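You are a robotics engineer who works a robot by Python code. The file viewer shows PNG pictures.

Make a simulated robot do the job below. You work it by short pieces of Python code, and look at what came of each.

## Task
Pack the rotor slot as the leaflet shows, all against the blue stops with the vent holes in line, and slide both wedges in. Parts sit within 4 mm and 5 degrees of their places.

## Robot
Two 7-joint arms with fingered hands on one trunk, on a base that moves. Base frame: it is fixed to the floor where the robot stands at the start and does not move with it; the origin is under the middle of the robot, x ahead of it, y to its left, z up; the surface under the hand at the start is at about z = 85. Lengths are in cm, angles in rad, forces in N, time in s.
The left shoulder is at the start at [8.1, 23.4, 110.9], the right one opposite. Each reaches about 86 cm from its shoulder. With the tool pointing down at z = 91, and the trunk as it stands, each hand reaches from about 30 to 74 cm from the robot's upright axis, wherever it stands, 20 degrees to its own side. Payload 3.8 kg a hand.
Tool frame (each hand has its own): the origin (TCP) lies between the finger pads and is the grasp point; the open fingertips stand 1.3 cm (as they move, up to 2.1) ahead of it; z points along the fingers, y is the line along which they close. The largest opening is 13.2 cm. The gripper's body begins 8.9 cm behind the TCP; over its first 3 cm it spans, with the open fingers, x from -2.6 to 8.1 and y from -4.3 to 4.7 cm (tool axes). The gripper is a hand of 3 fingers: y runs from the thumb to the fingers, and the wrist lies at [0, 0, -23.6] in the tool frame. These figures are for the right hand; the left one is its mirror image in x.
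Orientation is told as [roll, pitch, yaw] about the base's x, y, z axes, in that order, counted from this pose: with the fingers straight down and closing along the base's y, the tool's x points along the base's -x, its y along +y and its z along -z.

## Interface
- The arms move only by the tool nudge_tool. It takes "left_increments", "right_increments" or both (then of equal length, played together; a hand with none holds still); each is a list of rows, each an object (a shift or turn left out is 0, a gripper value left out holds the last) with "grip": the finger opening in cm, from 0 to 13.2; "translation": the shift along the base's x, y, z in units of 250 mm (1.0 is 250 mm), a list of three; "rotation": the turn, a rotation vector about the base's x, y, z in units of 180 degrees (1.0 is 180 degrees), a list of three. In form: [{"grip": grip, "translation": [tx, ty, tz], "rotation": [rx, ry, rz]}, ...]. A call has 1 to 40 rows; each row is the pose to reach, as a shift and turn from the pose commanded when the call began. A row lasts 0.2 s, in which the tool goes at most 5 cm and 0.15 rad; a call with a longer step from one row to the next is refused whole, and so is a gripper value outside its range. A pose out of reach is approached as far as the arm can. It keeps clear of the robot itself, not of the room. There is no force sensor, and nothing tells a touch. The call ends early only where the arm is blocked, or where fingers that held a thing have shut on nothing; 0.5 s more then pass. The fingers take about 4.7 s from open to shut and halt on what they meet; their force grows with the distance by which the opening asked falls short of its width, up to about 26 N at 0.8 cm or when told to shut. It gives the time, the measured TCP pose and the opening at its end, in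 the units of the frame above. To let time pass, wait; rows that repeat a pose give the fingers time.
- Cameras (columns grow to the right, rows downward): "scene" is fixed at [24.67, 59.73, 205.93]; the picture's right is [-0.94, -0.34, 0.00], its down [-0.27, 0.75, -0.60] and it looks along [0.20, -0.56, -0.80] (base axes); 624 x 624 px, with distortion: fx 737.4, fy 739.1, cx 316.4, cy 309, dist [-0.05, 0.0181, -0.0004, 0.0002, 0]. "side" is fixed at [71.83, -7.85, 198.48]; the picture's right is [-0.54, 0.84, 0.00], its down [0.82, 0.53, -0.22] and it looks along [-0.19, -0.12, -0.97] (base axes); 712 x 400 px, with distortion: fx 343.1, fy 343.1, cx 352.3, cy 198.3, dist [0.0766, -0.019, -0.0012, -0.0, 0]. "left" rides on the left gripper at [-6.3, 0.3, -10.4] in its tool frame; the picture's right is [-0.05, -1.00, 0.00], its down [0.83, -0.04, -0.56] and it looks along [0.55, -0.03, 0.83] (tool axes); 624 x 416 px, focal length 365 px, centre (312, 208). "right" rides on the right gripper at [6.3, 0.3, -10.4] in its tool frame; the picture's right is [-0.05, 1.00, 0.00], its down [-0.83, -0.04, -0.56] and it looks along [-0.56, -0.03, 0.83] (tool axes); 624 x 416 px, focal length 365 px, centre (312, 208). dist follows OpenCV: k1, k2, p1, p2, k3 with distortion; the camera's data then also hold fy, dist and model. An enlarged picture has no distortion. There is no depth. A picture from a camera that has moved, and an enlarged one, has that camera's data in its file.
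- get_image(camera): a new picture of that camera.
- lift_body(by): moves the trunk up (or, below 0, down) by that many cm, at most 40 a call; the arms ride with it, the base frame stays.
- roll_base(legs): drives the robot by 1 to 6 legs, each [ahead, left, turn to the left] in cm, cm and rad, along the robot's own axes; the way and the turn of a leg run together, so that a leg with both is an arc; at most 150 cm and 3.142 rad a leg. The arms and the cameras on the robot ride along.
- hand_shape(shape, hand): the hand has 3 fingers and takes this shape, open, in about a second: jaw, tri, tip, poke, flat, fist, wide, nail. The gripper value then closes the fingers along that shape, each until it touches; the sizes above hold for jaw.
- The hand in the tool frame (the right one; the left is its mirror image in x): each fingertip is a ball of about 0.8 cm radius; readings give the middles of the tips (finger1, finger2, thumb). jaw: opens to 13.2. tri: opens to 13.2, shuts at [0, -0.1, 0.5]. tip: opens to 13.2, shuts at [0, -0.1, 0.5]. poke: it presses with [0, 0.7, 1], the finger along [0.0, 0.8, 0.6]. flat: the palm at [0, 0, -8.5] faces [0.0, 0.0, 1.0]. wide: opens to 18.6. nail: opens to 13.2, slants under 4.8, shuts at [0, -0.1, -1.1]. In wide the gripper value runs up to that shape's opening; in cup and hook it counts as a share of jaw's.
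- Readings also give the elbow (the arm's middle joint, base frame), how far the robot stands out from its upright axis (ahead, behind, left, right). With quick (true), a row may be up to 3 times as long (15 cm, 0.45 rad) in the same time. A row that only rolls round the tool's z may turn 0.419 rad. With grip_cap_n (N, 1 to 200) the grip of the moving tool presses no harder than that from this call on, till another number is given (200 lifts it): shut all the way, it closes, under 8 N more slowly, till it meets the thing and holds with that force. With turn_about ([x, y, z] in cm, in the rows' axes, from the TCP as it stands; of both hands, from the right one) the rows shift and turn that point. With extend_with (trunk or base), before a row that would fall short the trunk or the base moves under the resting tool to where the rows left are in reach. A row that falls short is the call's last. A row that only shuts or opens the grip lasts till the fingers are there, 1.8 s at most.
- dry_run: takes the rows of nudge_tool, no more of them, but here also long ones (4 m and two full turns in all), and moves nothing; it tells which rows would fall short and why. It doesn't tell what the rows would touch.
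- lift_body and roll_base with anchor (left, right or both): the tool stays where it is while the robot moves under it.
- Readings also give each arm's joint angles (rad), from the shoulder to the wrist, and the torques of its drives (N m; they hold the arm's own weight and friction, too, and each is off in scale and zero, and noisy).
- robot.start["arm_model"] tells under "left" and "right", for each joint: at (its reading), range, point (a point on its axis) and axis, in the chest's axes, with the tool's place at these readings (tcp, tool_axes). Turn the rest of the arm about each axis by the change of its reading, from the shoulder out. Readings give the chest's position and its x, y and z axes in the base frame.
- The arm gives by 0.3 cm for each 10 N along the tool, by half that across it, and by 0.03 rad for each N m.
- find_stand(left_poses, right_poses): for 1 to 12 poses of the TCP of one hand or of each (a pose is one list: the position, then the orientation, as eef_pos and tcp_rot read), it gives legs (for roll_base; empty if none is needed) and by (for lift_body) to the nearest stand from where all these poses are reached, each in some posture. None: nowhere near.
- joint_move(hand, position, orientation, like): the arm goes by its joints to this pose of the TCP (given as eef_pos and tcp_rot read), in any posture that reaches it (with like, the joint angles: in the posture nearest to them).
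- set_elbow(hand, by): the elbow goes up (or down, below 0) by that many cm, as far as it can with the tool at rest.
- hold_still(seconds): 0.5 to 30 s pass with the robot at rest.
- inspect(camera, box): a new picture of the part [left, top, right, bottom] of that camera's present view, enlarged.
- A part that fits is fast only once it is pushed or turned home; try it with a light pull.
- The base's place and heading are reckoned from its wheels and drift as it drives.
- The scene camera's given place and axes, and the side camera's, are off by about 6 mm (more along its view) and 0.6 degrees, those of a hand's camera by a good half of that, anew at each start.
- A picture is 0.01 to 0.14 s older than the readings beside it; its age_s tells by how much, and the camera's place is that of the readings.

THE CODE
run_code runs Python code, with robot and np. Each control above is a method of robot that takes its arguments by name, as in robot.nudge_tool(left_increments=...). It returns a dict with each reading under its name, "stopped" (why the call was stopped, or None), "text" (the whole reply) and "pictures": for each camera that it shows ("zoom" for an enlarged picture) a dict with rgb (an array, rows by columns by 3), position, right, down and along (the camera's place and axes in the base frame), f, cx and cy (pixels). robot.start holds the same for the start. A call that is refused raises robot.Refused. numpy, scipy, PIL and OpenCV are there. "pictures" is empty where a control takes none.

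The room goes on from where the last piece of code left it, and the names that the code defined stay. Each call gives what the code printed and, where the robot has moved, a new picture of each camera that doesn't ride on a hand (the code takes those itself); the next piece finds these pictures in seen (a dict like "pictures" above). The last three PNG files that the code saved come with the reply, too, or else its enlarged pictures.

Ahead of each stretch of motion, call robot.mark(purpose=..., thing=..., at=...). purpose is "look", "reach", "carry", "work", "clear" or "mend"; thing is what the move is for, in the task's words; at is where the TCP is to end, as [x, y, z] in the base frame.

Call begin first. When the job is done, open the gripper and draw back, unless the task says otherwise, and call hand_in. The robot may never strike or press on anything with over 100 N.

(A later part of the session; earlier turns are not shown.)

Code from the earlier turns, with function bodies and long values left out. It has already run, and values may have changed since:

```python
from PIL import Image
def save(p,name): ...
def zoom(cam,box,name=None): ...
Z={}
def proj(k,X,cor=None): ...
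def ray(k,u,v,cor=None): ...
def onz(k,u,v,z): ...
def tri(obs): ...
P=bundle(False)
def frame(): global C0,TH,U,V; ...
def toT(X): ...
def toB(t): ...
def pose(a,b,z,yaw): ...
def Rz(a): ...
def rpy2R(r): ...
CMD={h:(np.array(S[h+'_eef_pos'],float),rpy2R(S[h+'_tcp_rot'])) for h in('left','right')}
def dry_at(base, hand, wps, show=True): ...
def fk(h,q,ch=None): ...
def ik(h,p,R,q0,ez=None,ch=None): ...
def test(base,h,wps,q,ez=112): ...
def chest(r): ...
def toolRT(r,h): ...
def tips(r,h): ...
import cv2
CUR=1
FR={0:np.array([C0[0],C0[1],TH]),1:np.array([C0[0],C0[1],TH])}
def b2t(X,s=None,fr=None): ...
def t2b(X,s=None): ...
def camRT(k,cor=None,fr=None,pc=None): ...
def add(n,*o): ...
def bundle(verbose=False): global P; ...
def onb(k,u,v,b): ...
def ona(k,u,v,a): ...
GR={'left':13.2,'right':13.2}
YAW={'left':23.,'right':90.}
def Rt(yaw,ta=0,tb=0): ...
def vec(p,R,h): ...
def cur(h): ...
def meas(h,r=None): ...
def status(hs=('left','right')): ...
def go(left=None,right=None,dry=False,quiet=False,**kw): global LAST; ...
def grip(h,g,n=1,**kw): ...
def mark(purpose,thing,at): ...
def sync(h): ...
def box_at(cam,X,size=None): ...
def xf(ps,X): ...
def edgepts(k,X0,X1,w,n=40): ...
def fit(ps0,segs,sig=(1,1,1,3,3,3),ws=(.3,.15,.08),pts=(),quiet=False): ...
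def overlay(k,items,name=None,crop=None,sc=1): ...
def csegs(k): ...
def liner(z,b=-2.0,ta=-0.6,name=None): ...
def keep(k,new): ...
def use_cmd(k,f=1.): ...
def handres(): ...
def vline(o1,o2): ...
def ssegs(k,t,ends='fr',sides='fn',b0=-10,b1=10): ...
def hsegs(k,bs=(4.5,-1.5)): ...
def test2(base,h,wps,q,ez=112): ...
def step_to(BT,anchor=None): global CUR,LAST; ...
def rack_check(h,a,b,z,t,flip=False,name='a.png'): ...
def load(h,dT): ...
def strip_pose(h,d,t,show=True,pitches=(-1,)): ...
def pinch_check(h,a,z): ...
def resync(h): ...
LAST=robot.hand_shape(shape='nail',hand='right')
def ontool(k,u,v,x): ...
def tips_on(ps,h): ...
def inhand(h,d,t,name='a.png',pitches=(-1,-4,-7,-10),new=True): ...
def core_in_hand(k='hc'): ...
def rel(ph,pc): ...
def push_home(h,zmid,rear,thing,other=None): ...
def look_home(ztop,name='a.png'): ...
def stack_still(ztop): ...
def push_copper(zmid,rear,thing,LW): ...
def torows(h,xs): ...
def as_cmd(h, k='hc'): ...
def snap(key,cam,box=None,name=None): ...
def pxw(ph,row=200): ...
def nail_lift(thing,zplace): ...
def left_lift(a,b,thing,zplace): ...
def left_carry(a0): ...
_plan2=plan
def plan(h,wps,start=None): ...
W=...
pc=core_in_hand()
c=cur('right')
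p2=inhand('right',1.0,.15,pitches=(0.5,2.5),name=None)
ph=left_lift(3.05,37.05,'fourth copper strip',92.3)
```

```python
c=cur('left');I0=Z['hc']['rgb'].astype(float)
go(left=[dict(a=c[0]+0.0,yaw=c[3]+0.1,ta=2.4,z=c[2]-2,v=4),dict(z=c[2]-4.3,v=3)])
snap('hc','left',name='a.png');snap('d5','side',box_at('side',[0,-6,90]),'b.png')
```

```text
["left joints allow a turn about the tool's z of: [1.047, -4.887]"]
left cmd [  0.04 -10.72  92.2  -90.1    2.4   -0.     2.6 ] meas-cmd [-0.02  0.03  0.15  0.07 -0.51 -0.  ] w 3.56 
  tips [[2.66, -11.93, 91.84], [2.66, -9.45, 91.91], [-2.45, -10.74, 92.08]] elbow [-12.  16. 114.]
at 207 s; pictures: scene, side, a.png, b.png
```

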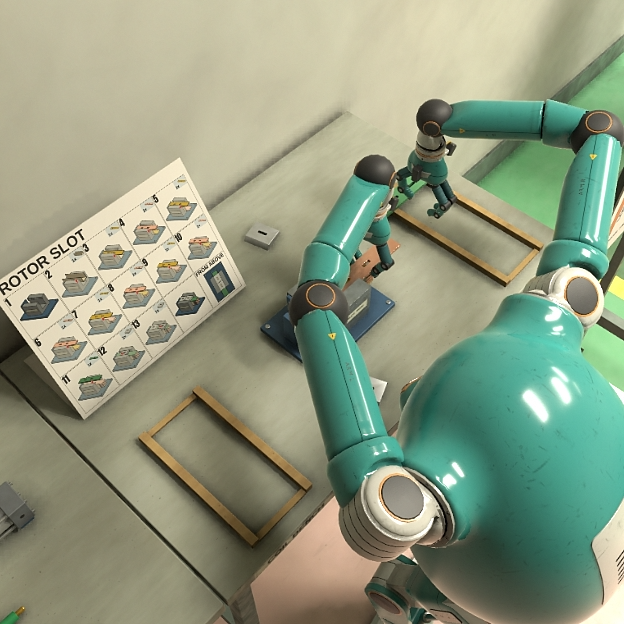

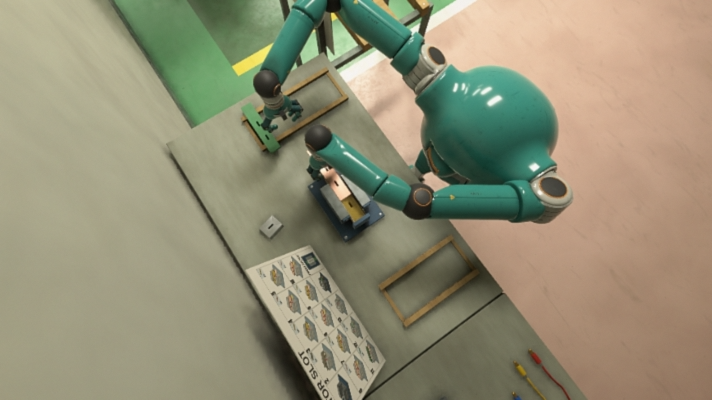

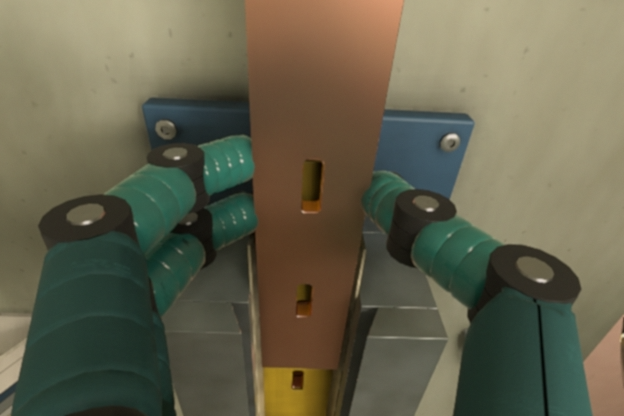

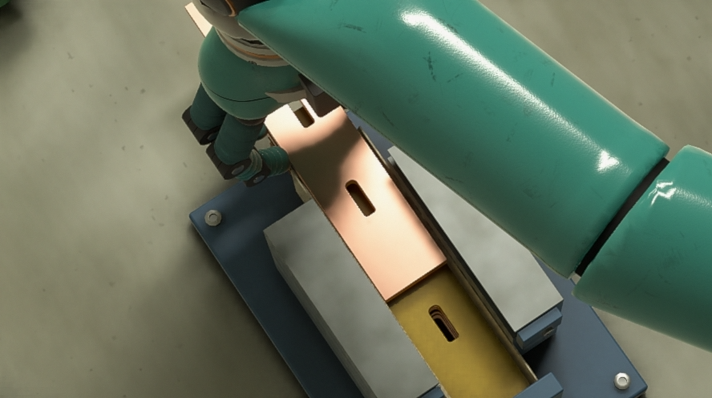

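```python
mark('clear','fourth copper strip',[0,-10.75,98])
grip('left',4.9,quiet=True);stack_still(91.3)
push_copper(91.75,-19.8,'fourth copper strip',[dict(a=-5,b=10,z=98,yaw=20,g=7.3,r=6),dict(a=-11,b=21,z=94,yaw=110)])
look_home(92.1);snap('d5','side',box_at('side',[-6,3,88],1.1),'b.png');snap('hc','left',name='c.png');keep('hc','lw1')
```

```text
["left joints allow a turn about the tool's z of: [1.047, -4.887]"]
under [ 0.06 -1.79]
31 rows: ['every row is in reach']
["left joints allow a turn about the tool's z of: [4.887, -1.047]", "right joints allow a turn about the tool's z of: [2.094, -4.014]"]
left cmd [-11.   21.   94.  110.    0.   -0.    7.3] meas-cmd [-0.06  0.04  0.02  0.11  0.05  0.02] w 7.26 
  tips [[-15.63, 20.64, 93.51], [-14.83, 18.41, 93.44], [-6.82, 22.56, 93.64]] elbow [-14.  51. 121.]
right cmd [  2.6  -13.4   90.65  90.    -0.     0.     4.8 ] meas-cmd [-0.03 -0.13  0.03  0.28 -0.12  0.29] w 4.89 
  tips [[-0.64, -14.67, 91.75], [-0.62, -12.35, 91.84], [5.89, -13.48, 91.93]] elbow [-16. -35. 123.]
home [-0.13 -1.45]
at 215 s; pictures: scene, side, a.png, b.png, c.png
```

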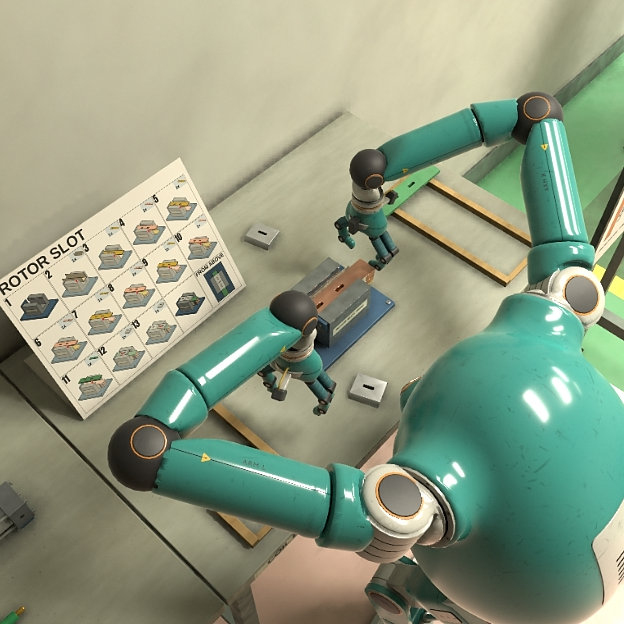

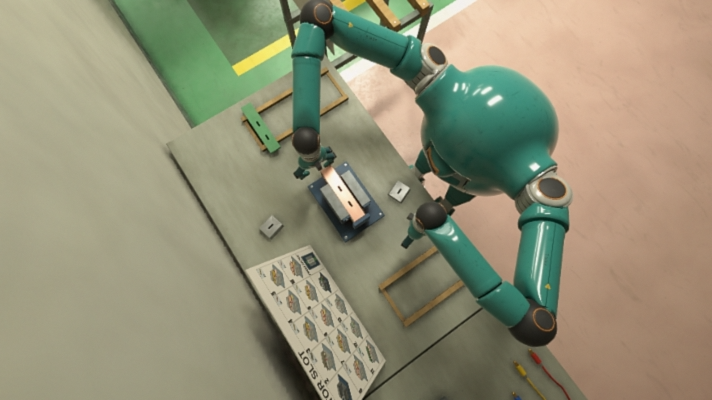

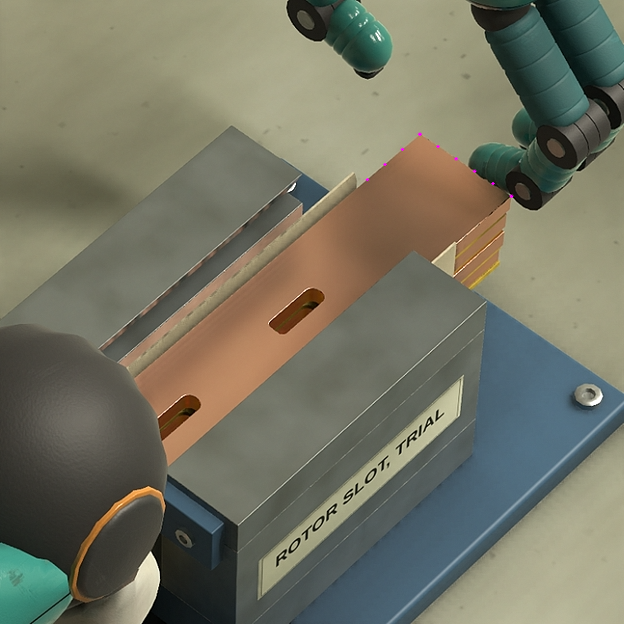

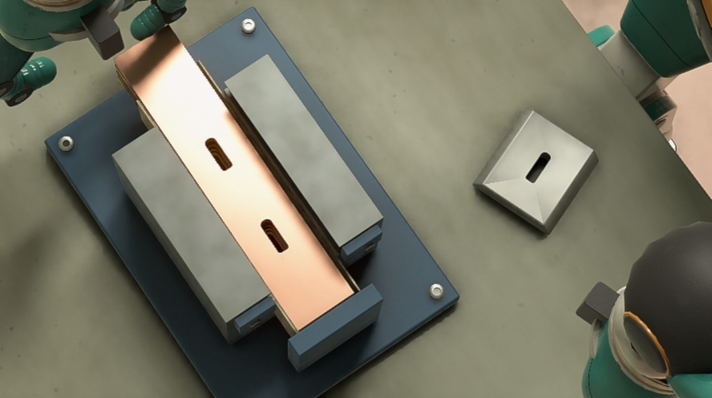

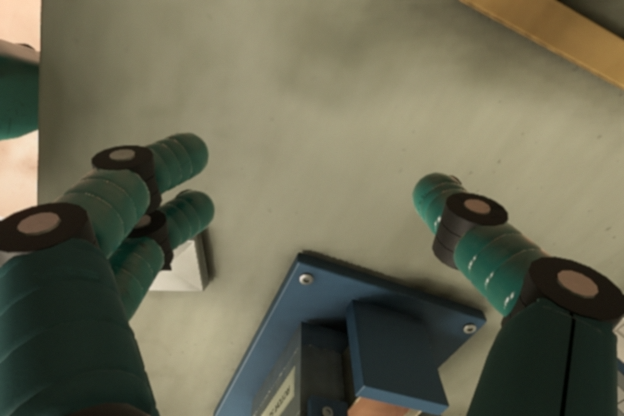

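```python
mark('reach','green strip',[10,-39.3,87.25])
W=[dict(b=-16,z=91.2,v=10,r=1.5),dict(a=6,b=-26,z=92.5)]
assert go(right=W+[dict(a=10,b=-39.3,z=90.5),dict(z=87.2),dict(z=91),dict(a=0,b=-26,z=96),dict(b=-10.8),dict(z=93)],dry=True)
go(right=W,quiet=True)
LAST=robot.hand_shape(shape='jaw',hand='right');GR['right']=13.2
go(right=[dict(a=10.0,b=-39.3,z=90,g=5.0)])
e=rack_check('right',10.03,-37.97,87.28,.8)
```

```text
23 rows: ['every row is in reach']
["right joints allow a turn about the tool's z of: [2.443, -3.491]"]
["right joints allow a turn about the tool's z of: [2.967, -3.142]"]
right cmd [ 10.  -39.3  90.   90.   -0.    0.    5. ] meas-cmd [-0.03 -0.04 -0.14  0.28 -0.12  0.29] w 4.98 
  tips [[6.6, -40.55, 89.39], [6.67, -38.09, 89.4], [13.35, -39.31, 89.49]] elbow [-19. -39. 120.]
seen - known [ 0.03  0.15  0.   -0.29]
at 222 s; pictures: scene, side, a.png
```

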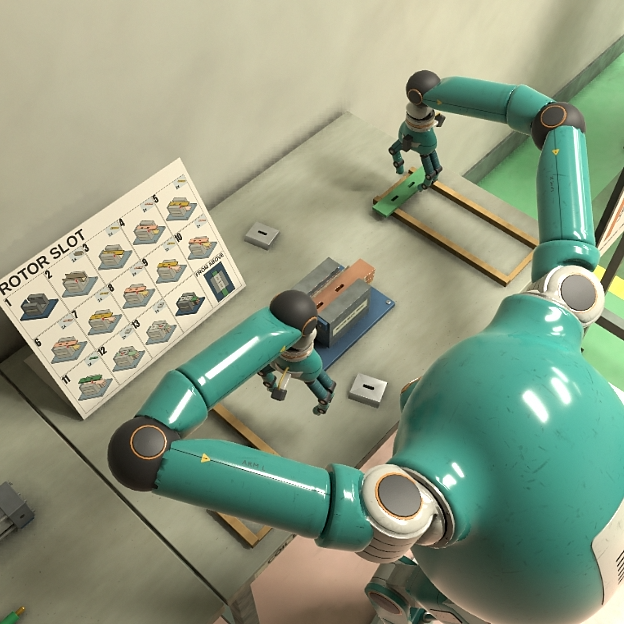

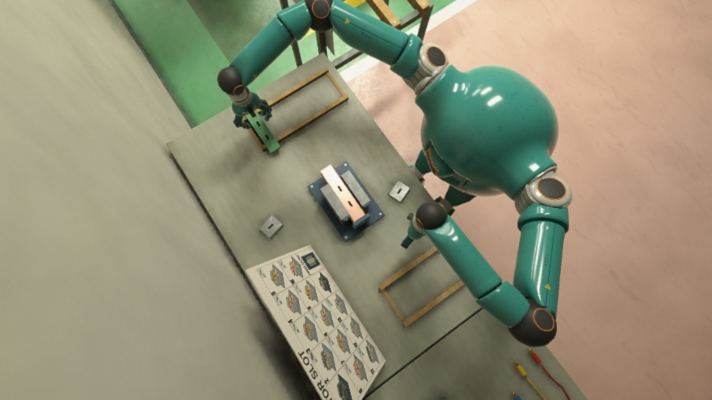

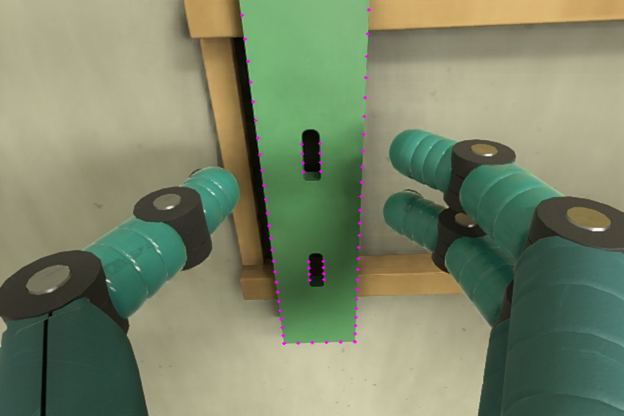

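```python
go(right=[dict(a=10.03,b=-39.2,yaw=89.8,z=87.35,v=5)],quiet=True);pinch_check('right',10.03,86.82)
grip('right',2.6,grip_cap_n=18,quiet=True)
assert 3.35<LAST['right_gripper_width']<4.1
mark('carry','green strip',[0,-10.8,93])
go(right=[dict(z=89.3,v=3)],quiet=True);ph=inhand('right',1.3,.8,pitches=(0,-1.5),name=None);print(tips_on(ph,'right'),LAST['right_gripper_width'])
assert abs(ph[4])<3 and abs(ph[5])<3 and LAST['right_gripper_width']>3.4
W=[dict(z=91.5,v=8,r=1.5),dict(a=2,b=-27,z=96.3,r=4,v=13),dict(a=-0.02,b=-10.8,z=96,yaw=89.9,ta=0.6,v=12)]
assert go(right=W+[dict(z=93)],dry=True)
go(right=W)
ps,ph=strip_pose('right',1.3,.8,pitches=(0,-1.5),show=False);pc=core_in_hand();print('core',pc,'rel',rel(ph,pc));save(Z['hc'],'a.png');overlay('s4',[(ps,ssegs('s4',.8))],'b.png')
```

```text
["right joints allow a turn about the tool's z of: [2.967, -3.142]"]
off -0.15 0.08
["right joints allow a turn about the tool's z of: [2.967, -3.142]"]
["right joints allow a turn about the tool's z of: [2.967, -3.142]"]
in hand [  9.99 -38.1   89.26  -0.34   0.54  -0.72] rel [-0.15  1.18 -0.14] score 317
[[-2.49, -2.34, -0.27], [-2.41, 0.05, -0.29], [2.76, -1.16, -0.3]] 3.57
17 rows: ['every row is in reach']
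["right joints allow a turn about the tool's z of: [2.094, -4.014]"]
right cmd [ -0.02 -10.8   96.    89.9    0.6    0.     2.6 ] meas-cmd [ 0.05 -0.02 -0.01 -0.25 -0.14 -0.06] w 3.57 
  tips [[-2.62, -11.97, 95.5], [-2.53, -9.58, 95.53], [2.63, -10.8, 95.58]] elbow [-17. -34. 126.]
in hand [-0.06 -9.68 95.95 -0.24  1.23 -0.64] rel [-0.09  1.14 -0.04] score 329
fixed [-0.   -9.6  95.97 -0.12  0.23 -0.65]
core [-0.06  0.02 94.5   0.15  1.07 -0.05] rel [-0.02 -9.68 96.01 -0.39  0.16 -0.59]
at 230 s; pictures: scene, side, a.png, b.png
```

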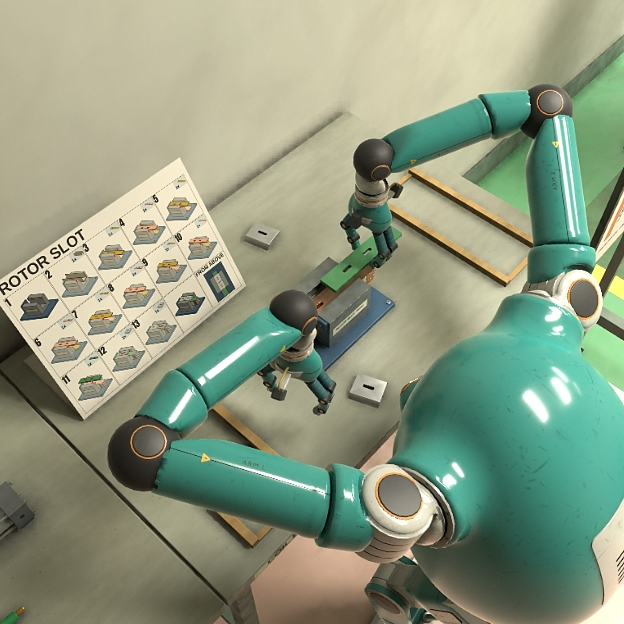

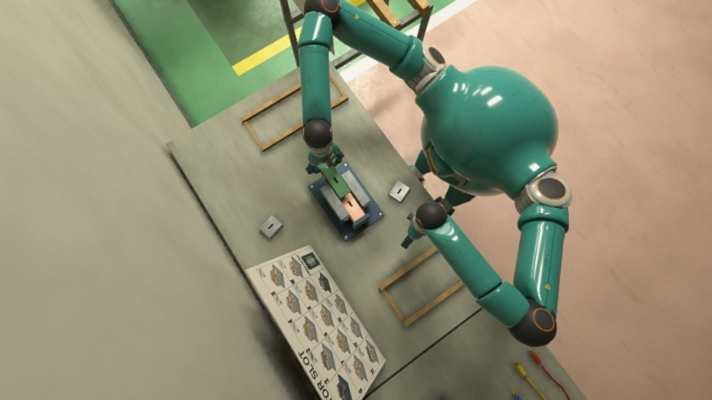

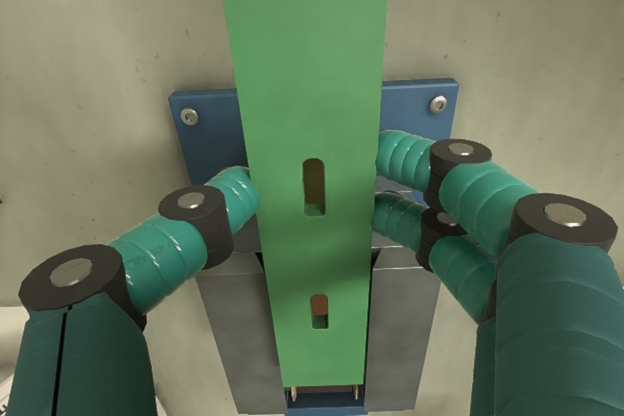

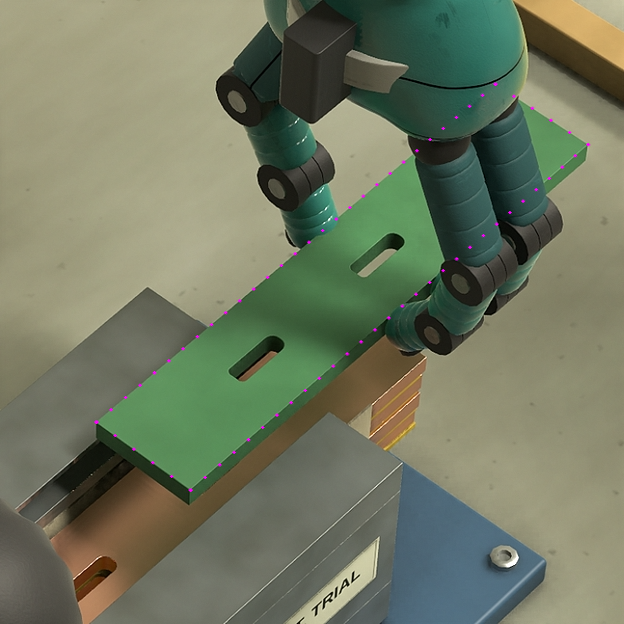

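```python
c=cur('right')
go(right=[dict(z=c[2]-2.95,yaw=c[3]+0.25,ta=0.3,v=3)],quiet=True)
p2=inhand('right',1.15,.8,pitches=(0.5,2),name=None)
assert abs(p2[4]-0.9)<1.3 and LAST['right_gripper_width']>3.3
grip('right',4.9,quiet=True)
push_home('right',92.52,-19.65,'green strip')
ps=look_home(92.9);snap('d5','side',box_at('side',[0,-2,92]),'b.png');snap('hg','right',[250,230,520,410],'c.png')
```

```text
["right joints allow a turn about the tool's z of: [2.094, -4.014]"]
in hand [-0.06 -9.7  93.02  0.07  0.79 -0.69] rel [-0.01  1.14 -0.05] score 325
["right joints allow a turn about the tool's z of: [2.094, -4.014]"]
["right joints allow a turn about the tool's z of: [2.269, -3.84]"]
right cmd [  3.15 -13.43  93.04  90.    -0.     0.     4.9 ] meas-cmd [-0.05 -0.13 -0.06  0.23 -0.11  0.06] w 4.83 
  tips [[-0.09, -14.8, 92.47], [-0.16, -12.33, 92.45], [6.41, -13.5, 92.65]] elbow [-17. -34. 125.]
home [-0.07 -1.44]
at 237 s; pictures: scene, side, a.png, b.png, c.png
```

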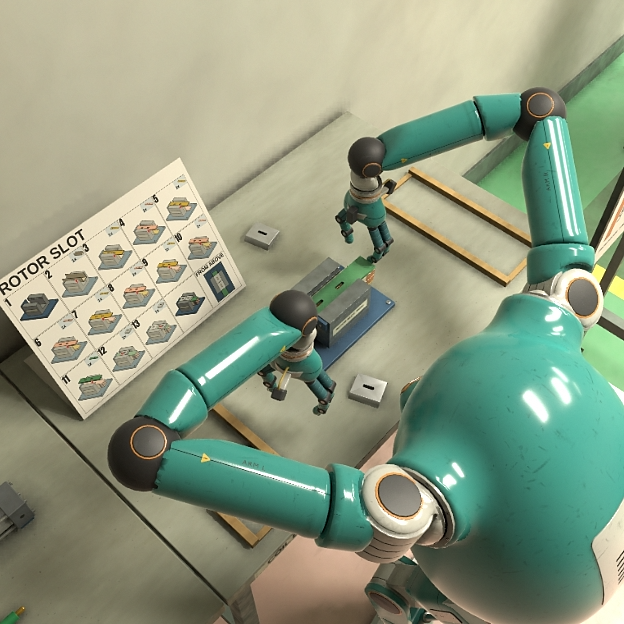

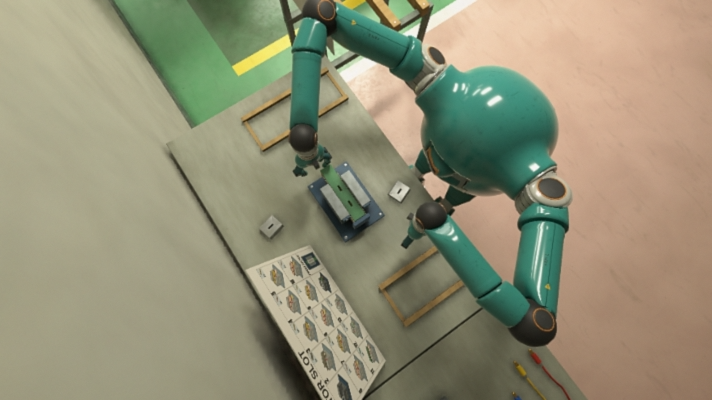

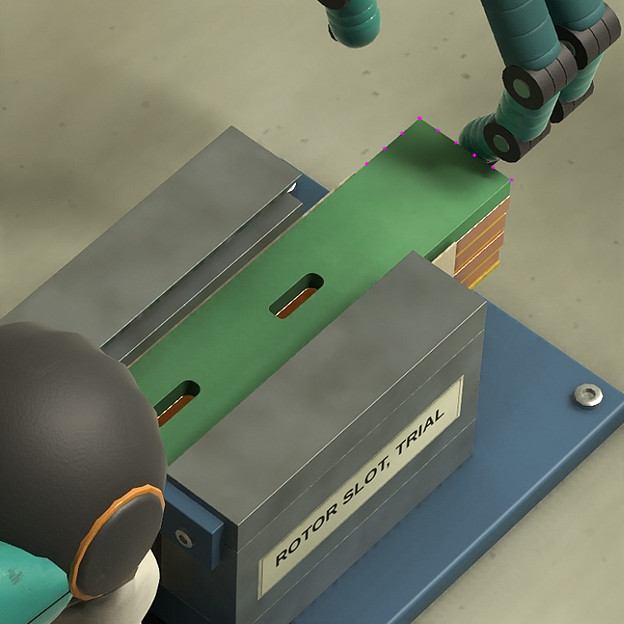

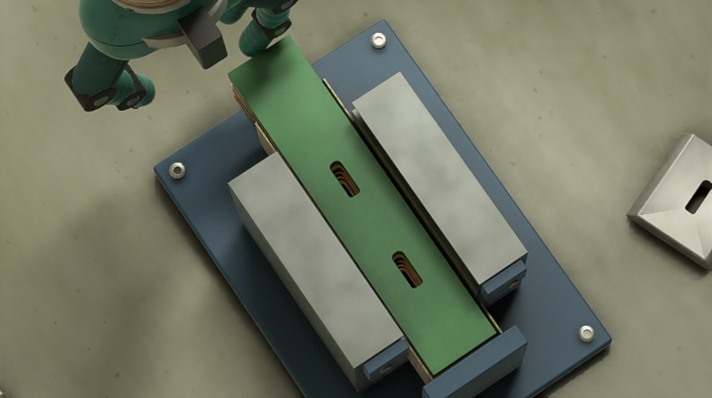

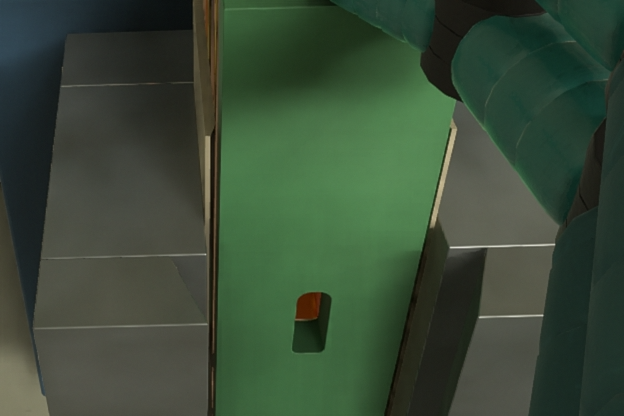

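```python
snap('d6','side',box_at('side',[0,7,92],0.5),'a.png')
bs=np.linspace(8.0,9.0,21);uv=proj('d6',np.array([[0,b,92.9] for b in bs]));print([(round(b,2),Z['d6']['rgb'][int(round(v)),int(round(u))].tolist()) for b,(u,v) in zip(bs,uv)][6:18])
print(onb('hg',41,258,-6),onb('hg',174,255,-6),onb('hg',207,254,-6),onb('hg',200,323,-6),onb('hg',34,328,-6),onb('hg',450,247,-6),onb('hg',487,246,-6),onb('hg',478,317,-6))
snap('w1s','scene',box_at('scene',[-16.7,7.5,86]));snap('w1d','side',box_at('side',[-16.7,7.5,86]));snap('w2s','scene',box_at('scene',[25.2,-6.5,86]));snap('w2d','side',box_at('side',[25.2,-6.5,86]))
print('w1 top',[onz('l_w',u,v,86.35) for u,v in[(211,101),(439,119),(347,366),(143,351)]],'bot',[onz('l_w',u,v,85) for u,v in[(163,70),(441,92),(103,318)]])
print('w2 top',[onz('r2c',u,v,86.35) for u,v in[(393,108),(53,198),(204,399),(518,323)]],'bot',[onz('r2c',u,v,85) for u,v in[(398,27),(69,117),(547,291)]])
print(P['w1h'],P['w2h'])
print('chest',[vline(('_scene',403,395),('_side',424,150))],[onz('_side',u,v,103) for u,v in[(421,130),(424,155),(437,178)]])
```

```text
[(np.float64(8.3), [89, 125, 87]), (np.float64(8.35), [59, 86, 59]), (np.float64(8.4), [10, 22, 13]), (np.float64(8.45), [15, 19, 13]), (np.float64(8.5), [41, 33, 23]), (np.float64(8.55), [49, 49, 42]), (np.float64(8.6), [75, 91, 99]), (np.float64(8.65), [73, 91, 99]), (np.float64(8.7), [76, 94, 102]), (np.float64(8.75), [75, 92, 101]), (np.float64(8.8), [79, 95, 104]), (np.float64(8.85), [76, 93, 102])]
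[ 5.54 -6.   93.09] [ 2.99 -6.   93.11] [ 2.36 -6.   93.11] [ 2.58 -6.   94.53] [ 5.52 -6.   94.54] [-2.24 -6.   93.12] [-2.94 -6.   93.12] [-2.28 -6.   94.57]
w1 top [array([-14.87,  10.59,  86.35]), array([-13.21,   6.39,  86.35]), array([-18.58,   4.3 ,  86.35]), array([-20.23,   8.55,  86.35])] bot [array([-15.04,  11.23,  85.  ]), array([-12.93,   5.89,  85.  ]), array([-20.49,   9.12,  85.  ])]
w2 top [array([22.97, -9.52, 86.35]), array([28.64, -8.08, 86.35]), array([27.48, -3.65, 86.35]), array([21.83, -5.1 , 86.35])] bot [array([ 23.09, -10.11,  85.  ]), array([28.74, -8.68, 85.  ]), array([21.65, -4.59, 85.  ])]
[-16.73   7.51  86.36] [25.21 -6.56 86.36]
chest [(array([-22.87,   5.12,  87.47]), array([-22.87,   5.12, 110.44]))] [array([-28.91,  -1.94, 103.  ]), array([-24.9 ,   4.91, 103.  ]), array([-23.78,  12.67, 103.  ])]
at 237 s; pictures: a.png
```

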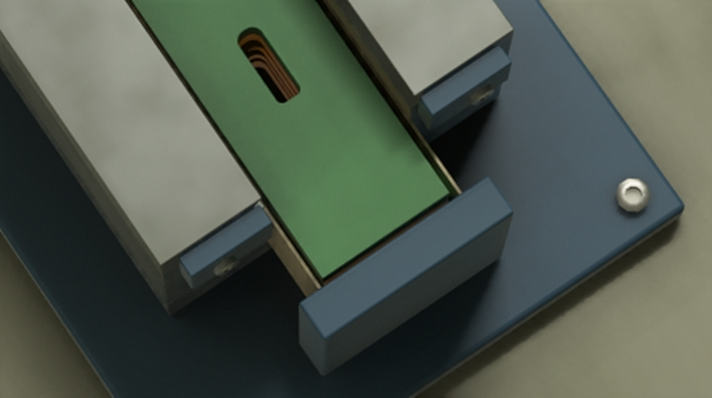

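```python
sg=[(k,a,b) for k in('s4','d5') for a,b in [((2,-10,0),(2,-7.5,0)),((-2,-10,0),(2,-10,0))]]+hsegs('s4',(-1.5,))+hsegs('d5')+[('d5',(-2,10,0),(2,10,0)),('d5',(-2,-10,0),(-2,10,0))]
pg=fit([0,-1.55,92.9,0,0,0],sg,sig=(1,1,1,1,.01,.01),ws=(.25,.12,.07))
pc=fit([0,0,94.38,0,0,0],csegs('s4')+csegs('d5')+[('d5',(5.5,6,0),(2.4,6,0)),('d5',(-5.5,6,0),(-2.4,6,0))],sig=(1,1,1,1,.01,.01),ws=(.2,.1,.07))
im=cv2.resize(np.ascontiguousarray(Z['s4']['rgb'][160:300,420:540]),None,fx=4,fy=4,interpolation=cv2.INTER_CUBIC)
for z in(88.3,89.25,90.2,91.15,92.1,92.9):
    u,v=proj('s4',[-2,-11.5,z]);cv2.circle(im,(int((u+.5-420)*4),int((v+.5-160)*4)),2,(255,0,255),-1)
Image.fromarray(im).save('a.png')
snap('hg2','right',[320,170,440,250],'b.png')
```

```text
pose [ 0.05 -1.65 92.68 -0.    0.    0.  ] [('s4', 40, 0.01), ('s4', 30, 0.05), ('d5', 40, -0.01), ('d5', 30, 0.01), ('s4', 40, -0.01), ('s4', 40, -0.0), ('d5', 40, 0.0), ('d5', 40, 0.0), ('d5', 40, -0.0), ('d5', 40, 0.01), ('d5', 39, -0.01), ('d5', 40, -0.0)]
pose [-0.01 -0.01 94.45 -0.08  0.   -0.  ] [('s4', 37, 0.0), ('s4', 40, -0.01), ('s4', 40, -0.02), ('s4', 40, 0.04), ('s4', 40, 0.02), ('d5', 40, 0.03), ('d5', 40, -0.01), ('d5', 40, 0.04), ('d5', 40, -0.0), ('d5', 40, 0.0), ('d5', 40, 0.01), ('d5', 40, -0.04)]
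at 237 s; pictures: a.png, b.png
```

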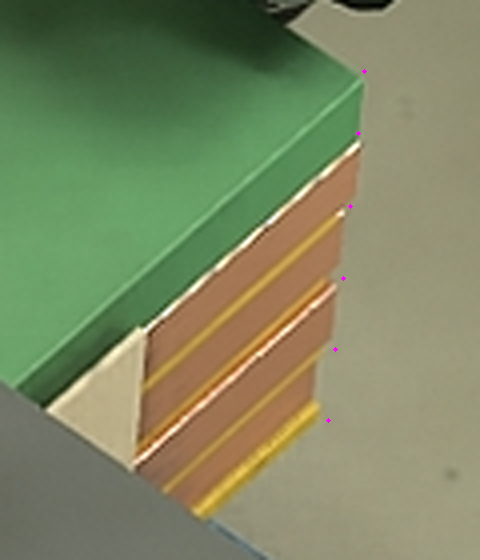

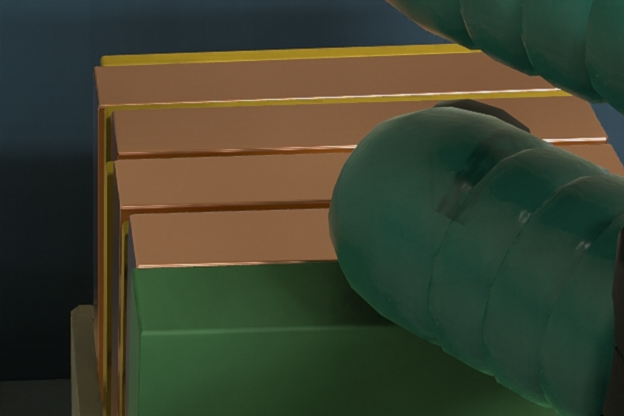

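```python
mark('work','strips against the blue stop',[3.5,-13.15,90.6])
go(right=[dict(b=-13.15,v=1)],quiet=True);print(meas('right')-cur('right')[:6],LAST['right_joint torques'])
go(right=[dict(b=-14.0,v=4,r=.3),dict(a=3.6,z=90.55,v=6,r=.3),dict(b=-13.15,v=1.5)]);print(LAST['right_joint torques'])
snap('d6','side',box_at('side',[0,7,92],0.5),'a.png')
snap('s4','scene',box_at('scene',[0,-4,91]));snap('d5','side',box_at('side',[0,-2,92]))
pg=fit([0,-1.5,92.8,0,0,0],sg,sig=(1,1,1,1,.01,.01),ws=(.25,.12,.07),quiet=True);print(pg)
Image.fromarray(cv2.resize(np.ascontiguousarray(Z['s4']['rgb'][160:300,420:540]),None,fx=4,fy=4,interpolation=cv2.INTER_CUBIC)).save('b.png')
```

```text
["right joints allow a turn about the tool's z of: [2.269, -4.014]"]
[-0.04 -0.09 -0.14  0.23 -0.12  0.17] [9.02, 1.63, 6.93, -3.84, 0.23, -0.17, 0.01]
["right joints allow a turn about the tool's z of: [2.094, -3.84]"]
right cmd [  3.6  -13.15  90.55  90.    -0.     0.     4.9 ] meas-cmd [ 0.14 -0.21 -0.06  0.34 -0.12  0.17] w 4.83 
  tips [[0.56, -14.61, 89.98], [0.48, -12.14, 89.97], [7.05, -13.29, 90.15]] elbow [-16. -34. 124.]
[8.88, 0.87, 6.8, -3.14, 0.41, -0.8, 0.0]
[ 0.07 -1.5  92.72  0.11  0.    0.  ]
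at 240 s; pictures: scene, side, a.png, b.png
```

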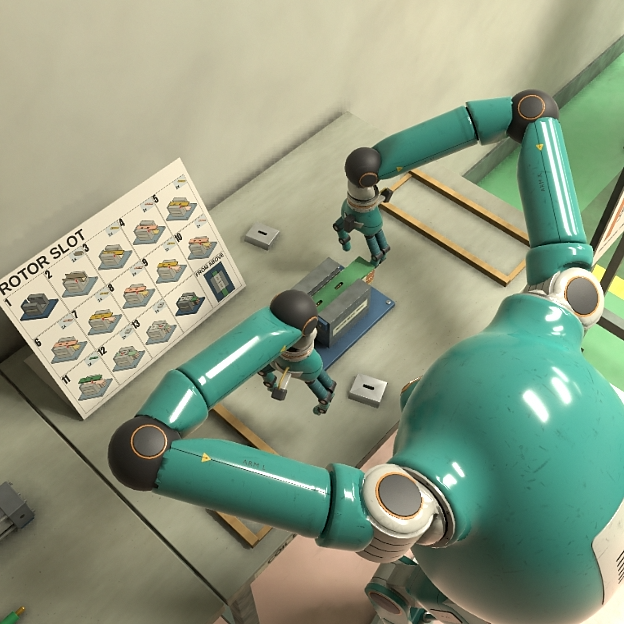

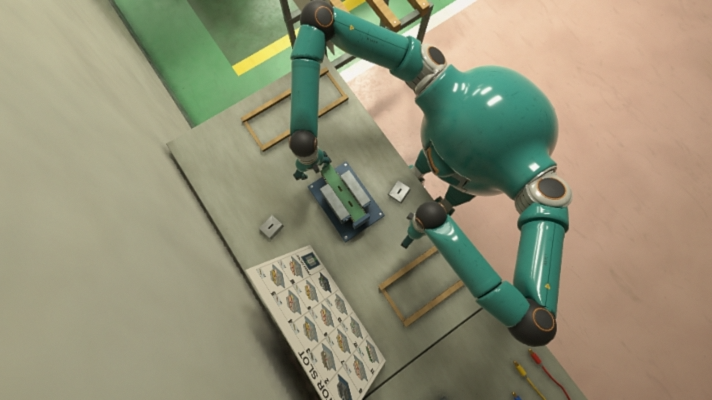

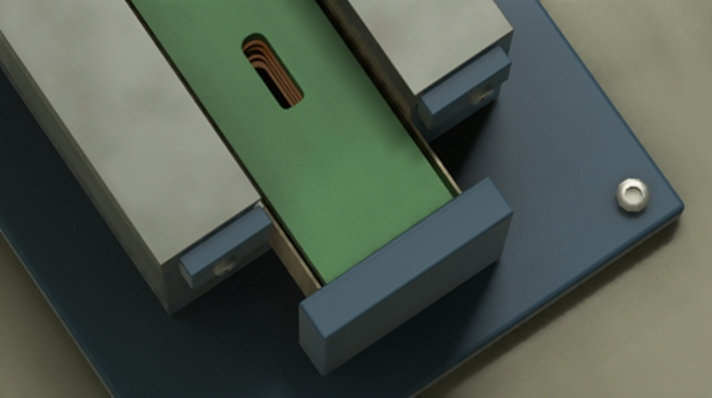

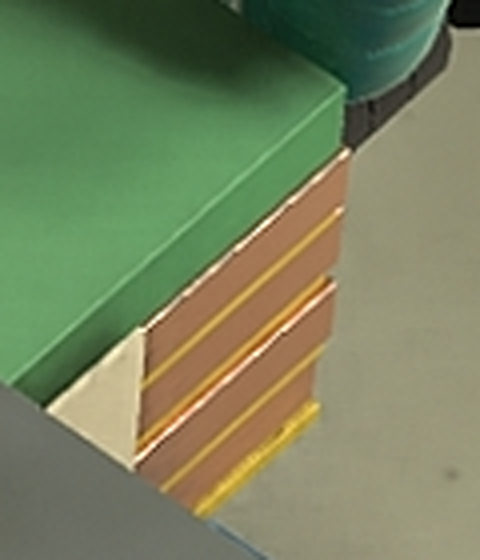

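```python
print('green rear top',onb('hg',225,8,-11.62),onb('hg',330,6,-11.62),'hole',onb('hg',309,352,-2.25),onb('hg',313,292,-4.05),'liner top',ona('hg',207,137,2.27),onb('hg',207,137,-8.5),onb('hg',456,124,-8.5))
print('layers',[onb('hg2',u,v,-11.6).round(2).tolist() for u,v in[(250,52),(250,61),(250,100),(250,151),(250,205),(250,264),(250,329)]])
ch=chest(LAST);q0=np.array(LAST['right_joint angles'])
qa,e,el=ik('right',t2b([7,-17,97]),Rz(FR[CUR][2])@Rt(95),q0,None,ch);print(qa,e)
for ez in(108,114,119):
    qb,e,el=ik('right',t2b([25.2,-6.6,94]),Rz(FR[CUR][2])@Rt(104.3),np.array([1.9,.8,-1.35,.8,-1.5,1.6,.3]),ez,ch);print(qb,e,b2t(el))
    print([b2t(fk('right',qa+s*(qb-qa),ch)[0]).round(0).tolist() for s in np.linspace(0,1,9)])
```

```text
green rear top [  2.06 -11.62  92.78] [  0.43 -11.62  92.82] hole [ 0.13 -2.25 92.88] [ 0.13 -4.05 92.66] liner top [ 2.27 -7.69 91.72] [ 2.32 -8.5  92.5 ] [-2.18 -8.5  92.38]
layers [[0.79, -11.6, 88.84], [0.81, -11.6, 89.0], [0.89, -11.6, 89.66], [1.0, -11.6, 90.46], [1.1, -11.6, 91.23], [1.21, -11.6, 92.01], [1.31, -11.6, 92.78]]
[-0.57  2.36  1.04  1.67 -1.08  1.39  0.63] 1.1578645660300795e-05
[ 1.79  0.61 -0.44  0.71 -2.3   1.95  0.15] 0.00025442031652737744 [ -1.8  -15.47 108.35]
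[[7.0, -17.0, 97.0], [10.0, -30.0, 104.0], [10.0, -42.0, 106.0], [9.0, -49.0, 102.0], [11.0, -49.0, 94.0], [15.0, -42.0, 88.0], [20.0, -31.0, 85.0], [24.0, -19.0, 87.0], [25.0, -7.0, 94.0]]
[ 1.98  0.78 -1.25  0.72 -1.55  1.69  0.25] 1.0556791705069132e-05 [ -2.18 -18.06 114.02]
[[7.0, -17.0, 97.0], [9.0, -29.0, 102.0], [9.0, -39.0, 102.0], [9.0, -44.0, 97.0], [11.0, -42.0, 90.0], [15.0, -34.0, 85.0], [19.0, -24.0, 84.0], [22.0, -14.0, 87.0], [25.0, -7.0, 94.0]]
[ 2.2   0.78 -1.91  0.72 -1.    1.48  0.18] 9.594536165759136e-05 [ -2.89 -16.8  118.82]
[[7.0, -17.0, 97.0], [9.0, -29.0, 101.0], [8.0, -38.0, 99.0], [8.0, -40.0, 93.0], [10.0, -36.0, 85.0], [13.0, -27.0, 81.0], [17.0, -18.0, 80.0], [21.0, -11.0, 84.0], [25.0, -7.0, 94.0]]
at 240 s; pictures: none, as the robot has not moved
```

```python
mark('reach','first wedge',[25.2,-6.6,86.6])
W=[dict(b=-15.5,z=91.5,v=8,r=1.2),dict(a=7,b=-19,z=99,yaw=97,g=7.3)]
assert go(right=W,dry=True);go(right=W,quiet=True)
p=t2b([25.2,-6.6,95]);yw=np.radians(104.3)+FR[CUR][2]
try:
    LAST=robot.joint_move(hand='right',position=[float(x) for x in p],orientation=[0,0,float(yw)],like=[1.88,0.73,-0.85,0.72,-1.9,1.83,0.22])
    print(LAST['stopped'],LAST['right_joint angles']);CMD['right']=(p,rpy2R([0,0,yw]));YAW['right']=104.3;sync('right');status(['right']);snap('hc','right',name='a.png')
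except robot.Refused as ex: print('refused',ex)
```

```text
9 rows: ['every row is in reach']
["right joints allow a turn about the tool's z of: [2.443, -3.491]"]
None [1.892, 0.714, -0.855, 0.707, -1.897, 1.841, 0.218]
right sync [[0.004, 0.033, -0.051], [0.012, 0.068, -0.041], [0.009, -0.039, 0.009]]
right cmd [ 25.21  -6.59  94.98 104.3   -0.     0.     7.3 ] meas-cmd [-0.08  0.08 -0.08  0.25 -0.07  0.04] w 7.21 
  tips [[21.17, -8.8, 94.45], [20.57, -6.53, 94.43], [29.45, -5.34, 94.48]] elbow [ -2. -17. 112.]
at 248 s; pictures: scene, side, a.png
```

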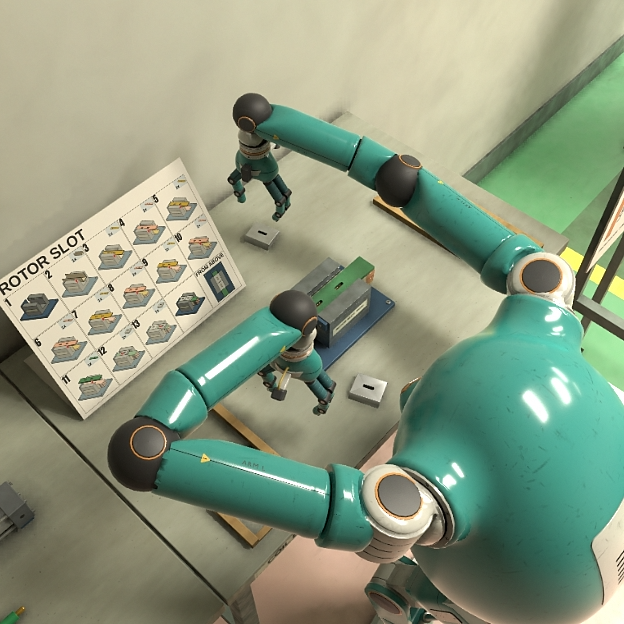

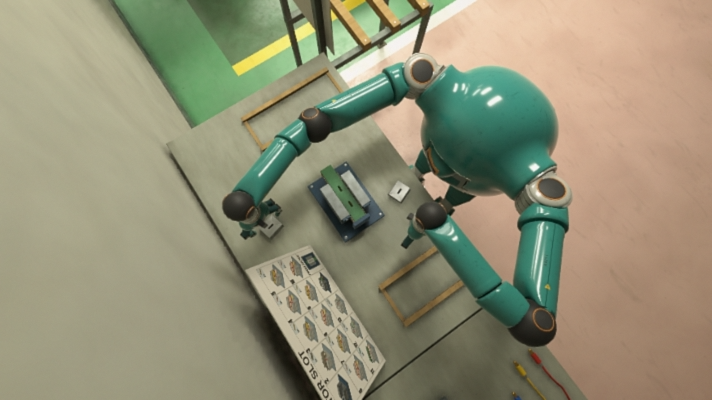

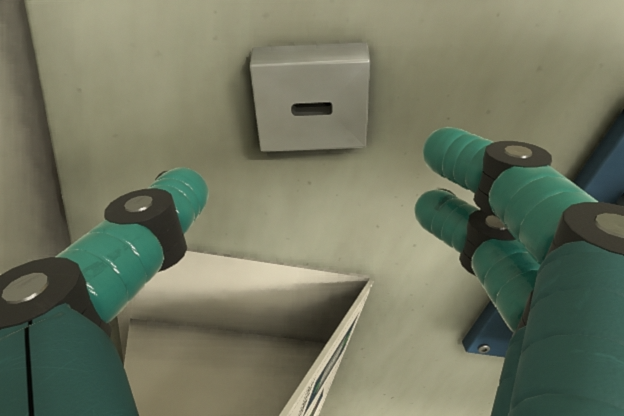

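```python
snap('hz','right',[225,35,405,155]);as_cmd('right','hz')
WL,WT,WB,WH=2.95,2.3,2.86,1.36
# wedge frame: origin at the middle of its bottom, y along its length
def wseg(n):
    s=1 if n[-1]=='+' else -1
    return {'top':((s*WT,-WL+.2,WH),(s*WT,WL-.2,WH)),'bot':((s*WB,-WL+.2,0.03),(s*WB,WL-.2,0.03)),'tend':((-WT+.2,s*WL,WH),(WT-.2,s*WL,WH)),'bend':((-WB+.2,s*WL,0),(WB-.2,s*WL,0)),'hole':((s*.35,-.55,WH),(s*.35,.55,WH)),'hend':((-.12,s*.9,WH),(.12,s*.9,WH))}[n[:-1]]
def wsegs(k,ns): return [(k,*wseg(n)) for n in ns.split()]
HOLE='hole+ hole- hend+ hend-';ALL='top+ top- bot+ bot- tend+ tend- bend+ bend- '+HOLE
p0=[25.22,-6.58,85,-75.7,0,0]
pw=fit(p0,wsegs('w2s',HOLE+' top+ tend+')+wsegs('w2d',HOLE+' tend- tend+ bot- bot+'),sig=(1,1,.001,2,.001,.001),ws=(.15,.1,.06))
pz=fit(p0,wsegs('hz',HOLE+' top- bot+ tend+ tend-'),sig=(1,1,.3,2,.001,.001),ws=(.3,.15,.06))
overlay('hz',[(pz,wsegs('hz',ALL))],'a.png')
a=overlay('w2s',[(pw,wsegs('w2s',ALL))],sc=2)[2*200:2*420,2*185:2*440];b=overlay('w2d',[(pw,wsegs('w2d',ALL))],sc=3)[3*125:3*125+440,3*275:3*440]
Image.fromarray(np.hstack([a,b])).save('b.png')
```

```text
pose [ 25.24  -6.55  85.   -75.68  -0.     0.  ] [('w2s', 40, 0.01), ('w2s', 40, 0.0), ('w2s', 40, 0.03), ('w2s', 35, -0.07), ('w2s', 40, 0.01), ('w2s', 40, -0.02), ('w2d', 40, 0.0), ('w2d', 40, -0.03), ('w2d', 40, 0.13), ('w2d', 40, -0.12), ('w2d', 40, -0.01), ('w2d', 40, 0.02), ('w2d', 40, 0.06), ('w2d', 40, -0.06)]
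pose [ 25.25  -6.64  85.19 -75.83  -0.     0.  ] [('hz', 40, 0.02), ('hz', 40, -0.0), ('hz', 13, 0.04), ('hz', 0, None), ('hz', 40, 0.0), ('hz', 40, -0.02), ('hz', 40, -0.01), ('hz', 40, 0.01)]
at 248 s; pictures: a.png, b.png
```

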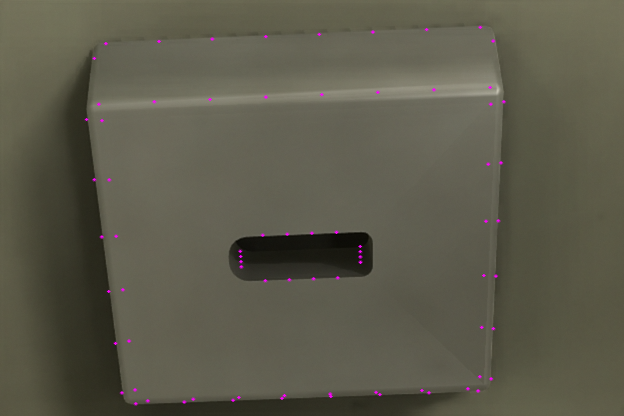

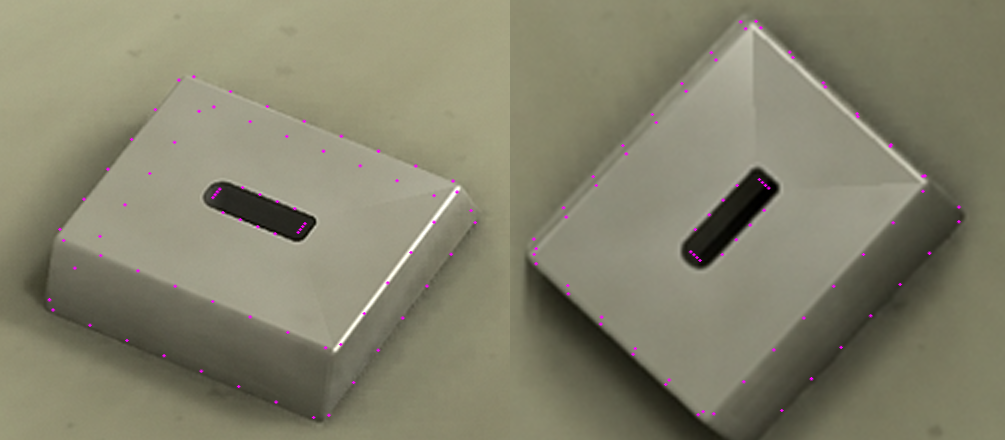

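```python
WB=2.81
_wseg=wseg
def wseg(n):
    if n[:-1]=='hend': s=1 if n[-1]=='+' else -1; return ((-.12,s*1.07,WH),(.12,s*1.07,WH))
    return _wseg(n)
def wedge_in_hand(h,dz=-1.55,name='a.png',p0=None):
    c=cur(h);snap('hc',h);near='+' if h=='right' else '-';far='-' if h=='right' else '+'
    sg=wsegs('hc',HOLE+f' top{far} bot{near} tend+ tend-')
    p=fit([c[0],c[1],c[2]+dz+.1,c[3]-180,0,0] if p0 is None else p0,sg,sig=(1,1,1,3,2,2),ws=(.3,.15,.07),quiet=True)
    print('wedge',p,'rel',p[:3]-c[:3])
    if name: overlay('hc',[(p,sg)],name)
    return p
W=[dict(a=25.24,b=-6.62,z=88,yaw=104.15,v=8),dict(z=86.55,v=3)]
assert go(right=W+[dict(z=96),dict(a=0,b=-9.5,yaw=180),dict(z=94.6),dict(b=3)],dry=True)
go(right=W);wedge_in_hand('right',name=None)
grip('right',4.4,grip_cap_n=20)
assert 5.3<LAST['right_gripper_width']<6.0
mark('carry','first wedge',[0,-9.3,94.7])
go(right=[dict(z=88.3,v=2.5)]);pw=wedge_in_hand('right');print(tips_on(pw,'right'))
snap('s4','scene',box_at('scene',[25.2,-6.6,88]),'b.png')
```

```text
26 rows: ['every row is in reach']
["right joints allow a turn about the tool's z of: [2.793, -3.142]"]
right cmd [ 25.24  -6.62  86.55 104.15  -0.     0.     7.3 ] meas-cmd [-0.12 -0.03 -0.05  0.29 -0.15  0.14] w 7.21 
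  tips [[21.17, -8.92, 86.06], [20.57, -6.65, 86.04], [29.45, -5.48, 86.07]] elbow [ -2. -18. 107.]
wedge [ 25.4   -6.48  84.96 -76.14  -5.75   0.02] rel [ 0.16  0.14 -1.59]
["right joints allow a turn about the tool's z of: [2.793, -3.142]"]
right cmd [ 25.24  -6.62  86.55 104.15  -0.     0.     4.4 ] meas-cmd [-0.1   0.   -0.02  0.29 -0.15  0.14] w 4.41 
  tips [[22.57, -8.48, 86.06], [21.91, -6.17, 86.05], [28.16, -5.79, 86.16]] elbow [ -2. -18. 107.]
Traceback (most recent call last):
  File "code97", line 17, in <module>
    assert 5.3<LAST['right_gripper_width']<6.0
           ^^^^^^^^^^^^^^^^^^^^^^^^^^^^^^^^^^^
AssertionError
at 251 s; pictures: scene, side
```

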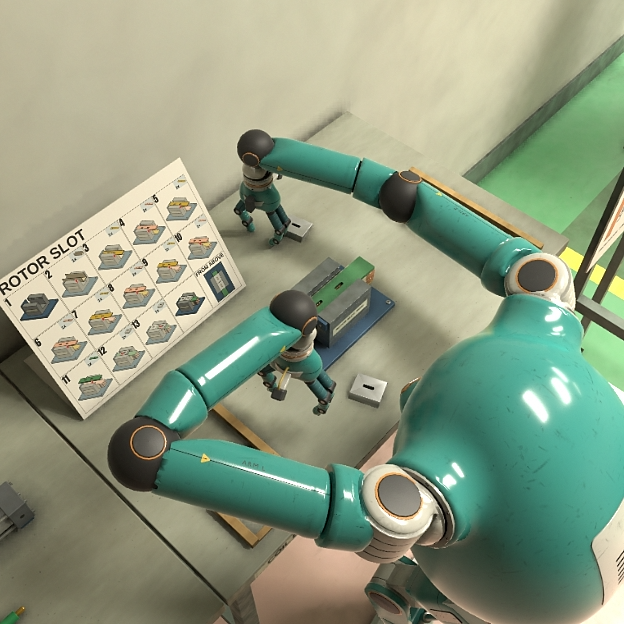

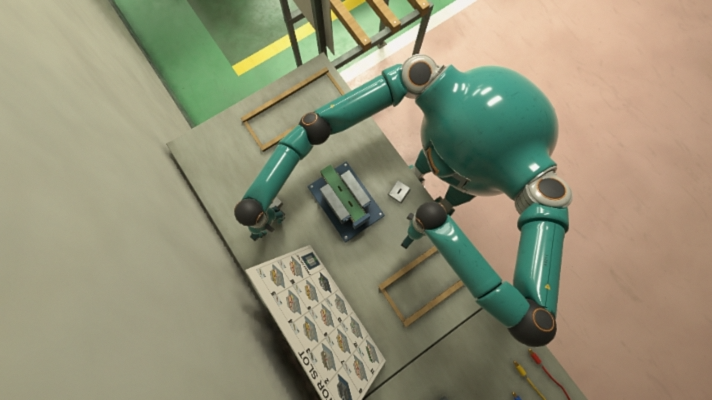

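```python
save(Z['hc'],'a.png');snap('hc','right',name='b.png');snap('s4','scene',box_at('scene',[22,-8,87]),'c.png');print(LAST['right_joint angles'],LAST['chest position'])
```

```text
[1.745, 0.707, -0.874, 0.773, -1.906, 1.712, 0.246] [17.36, 1.08, 109.63]
at 251 s; pictures: a.png, b.png, c.png
```

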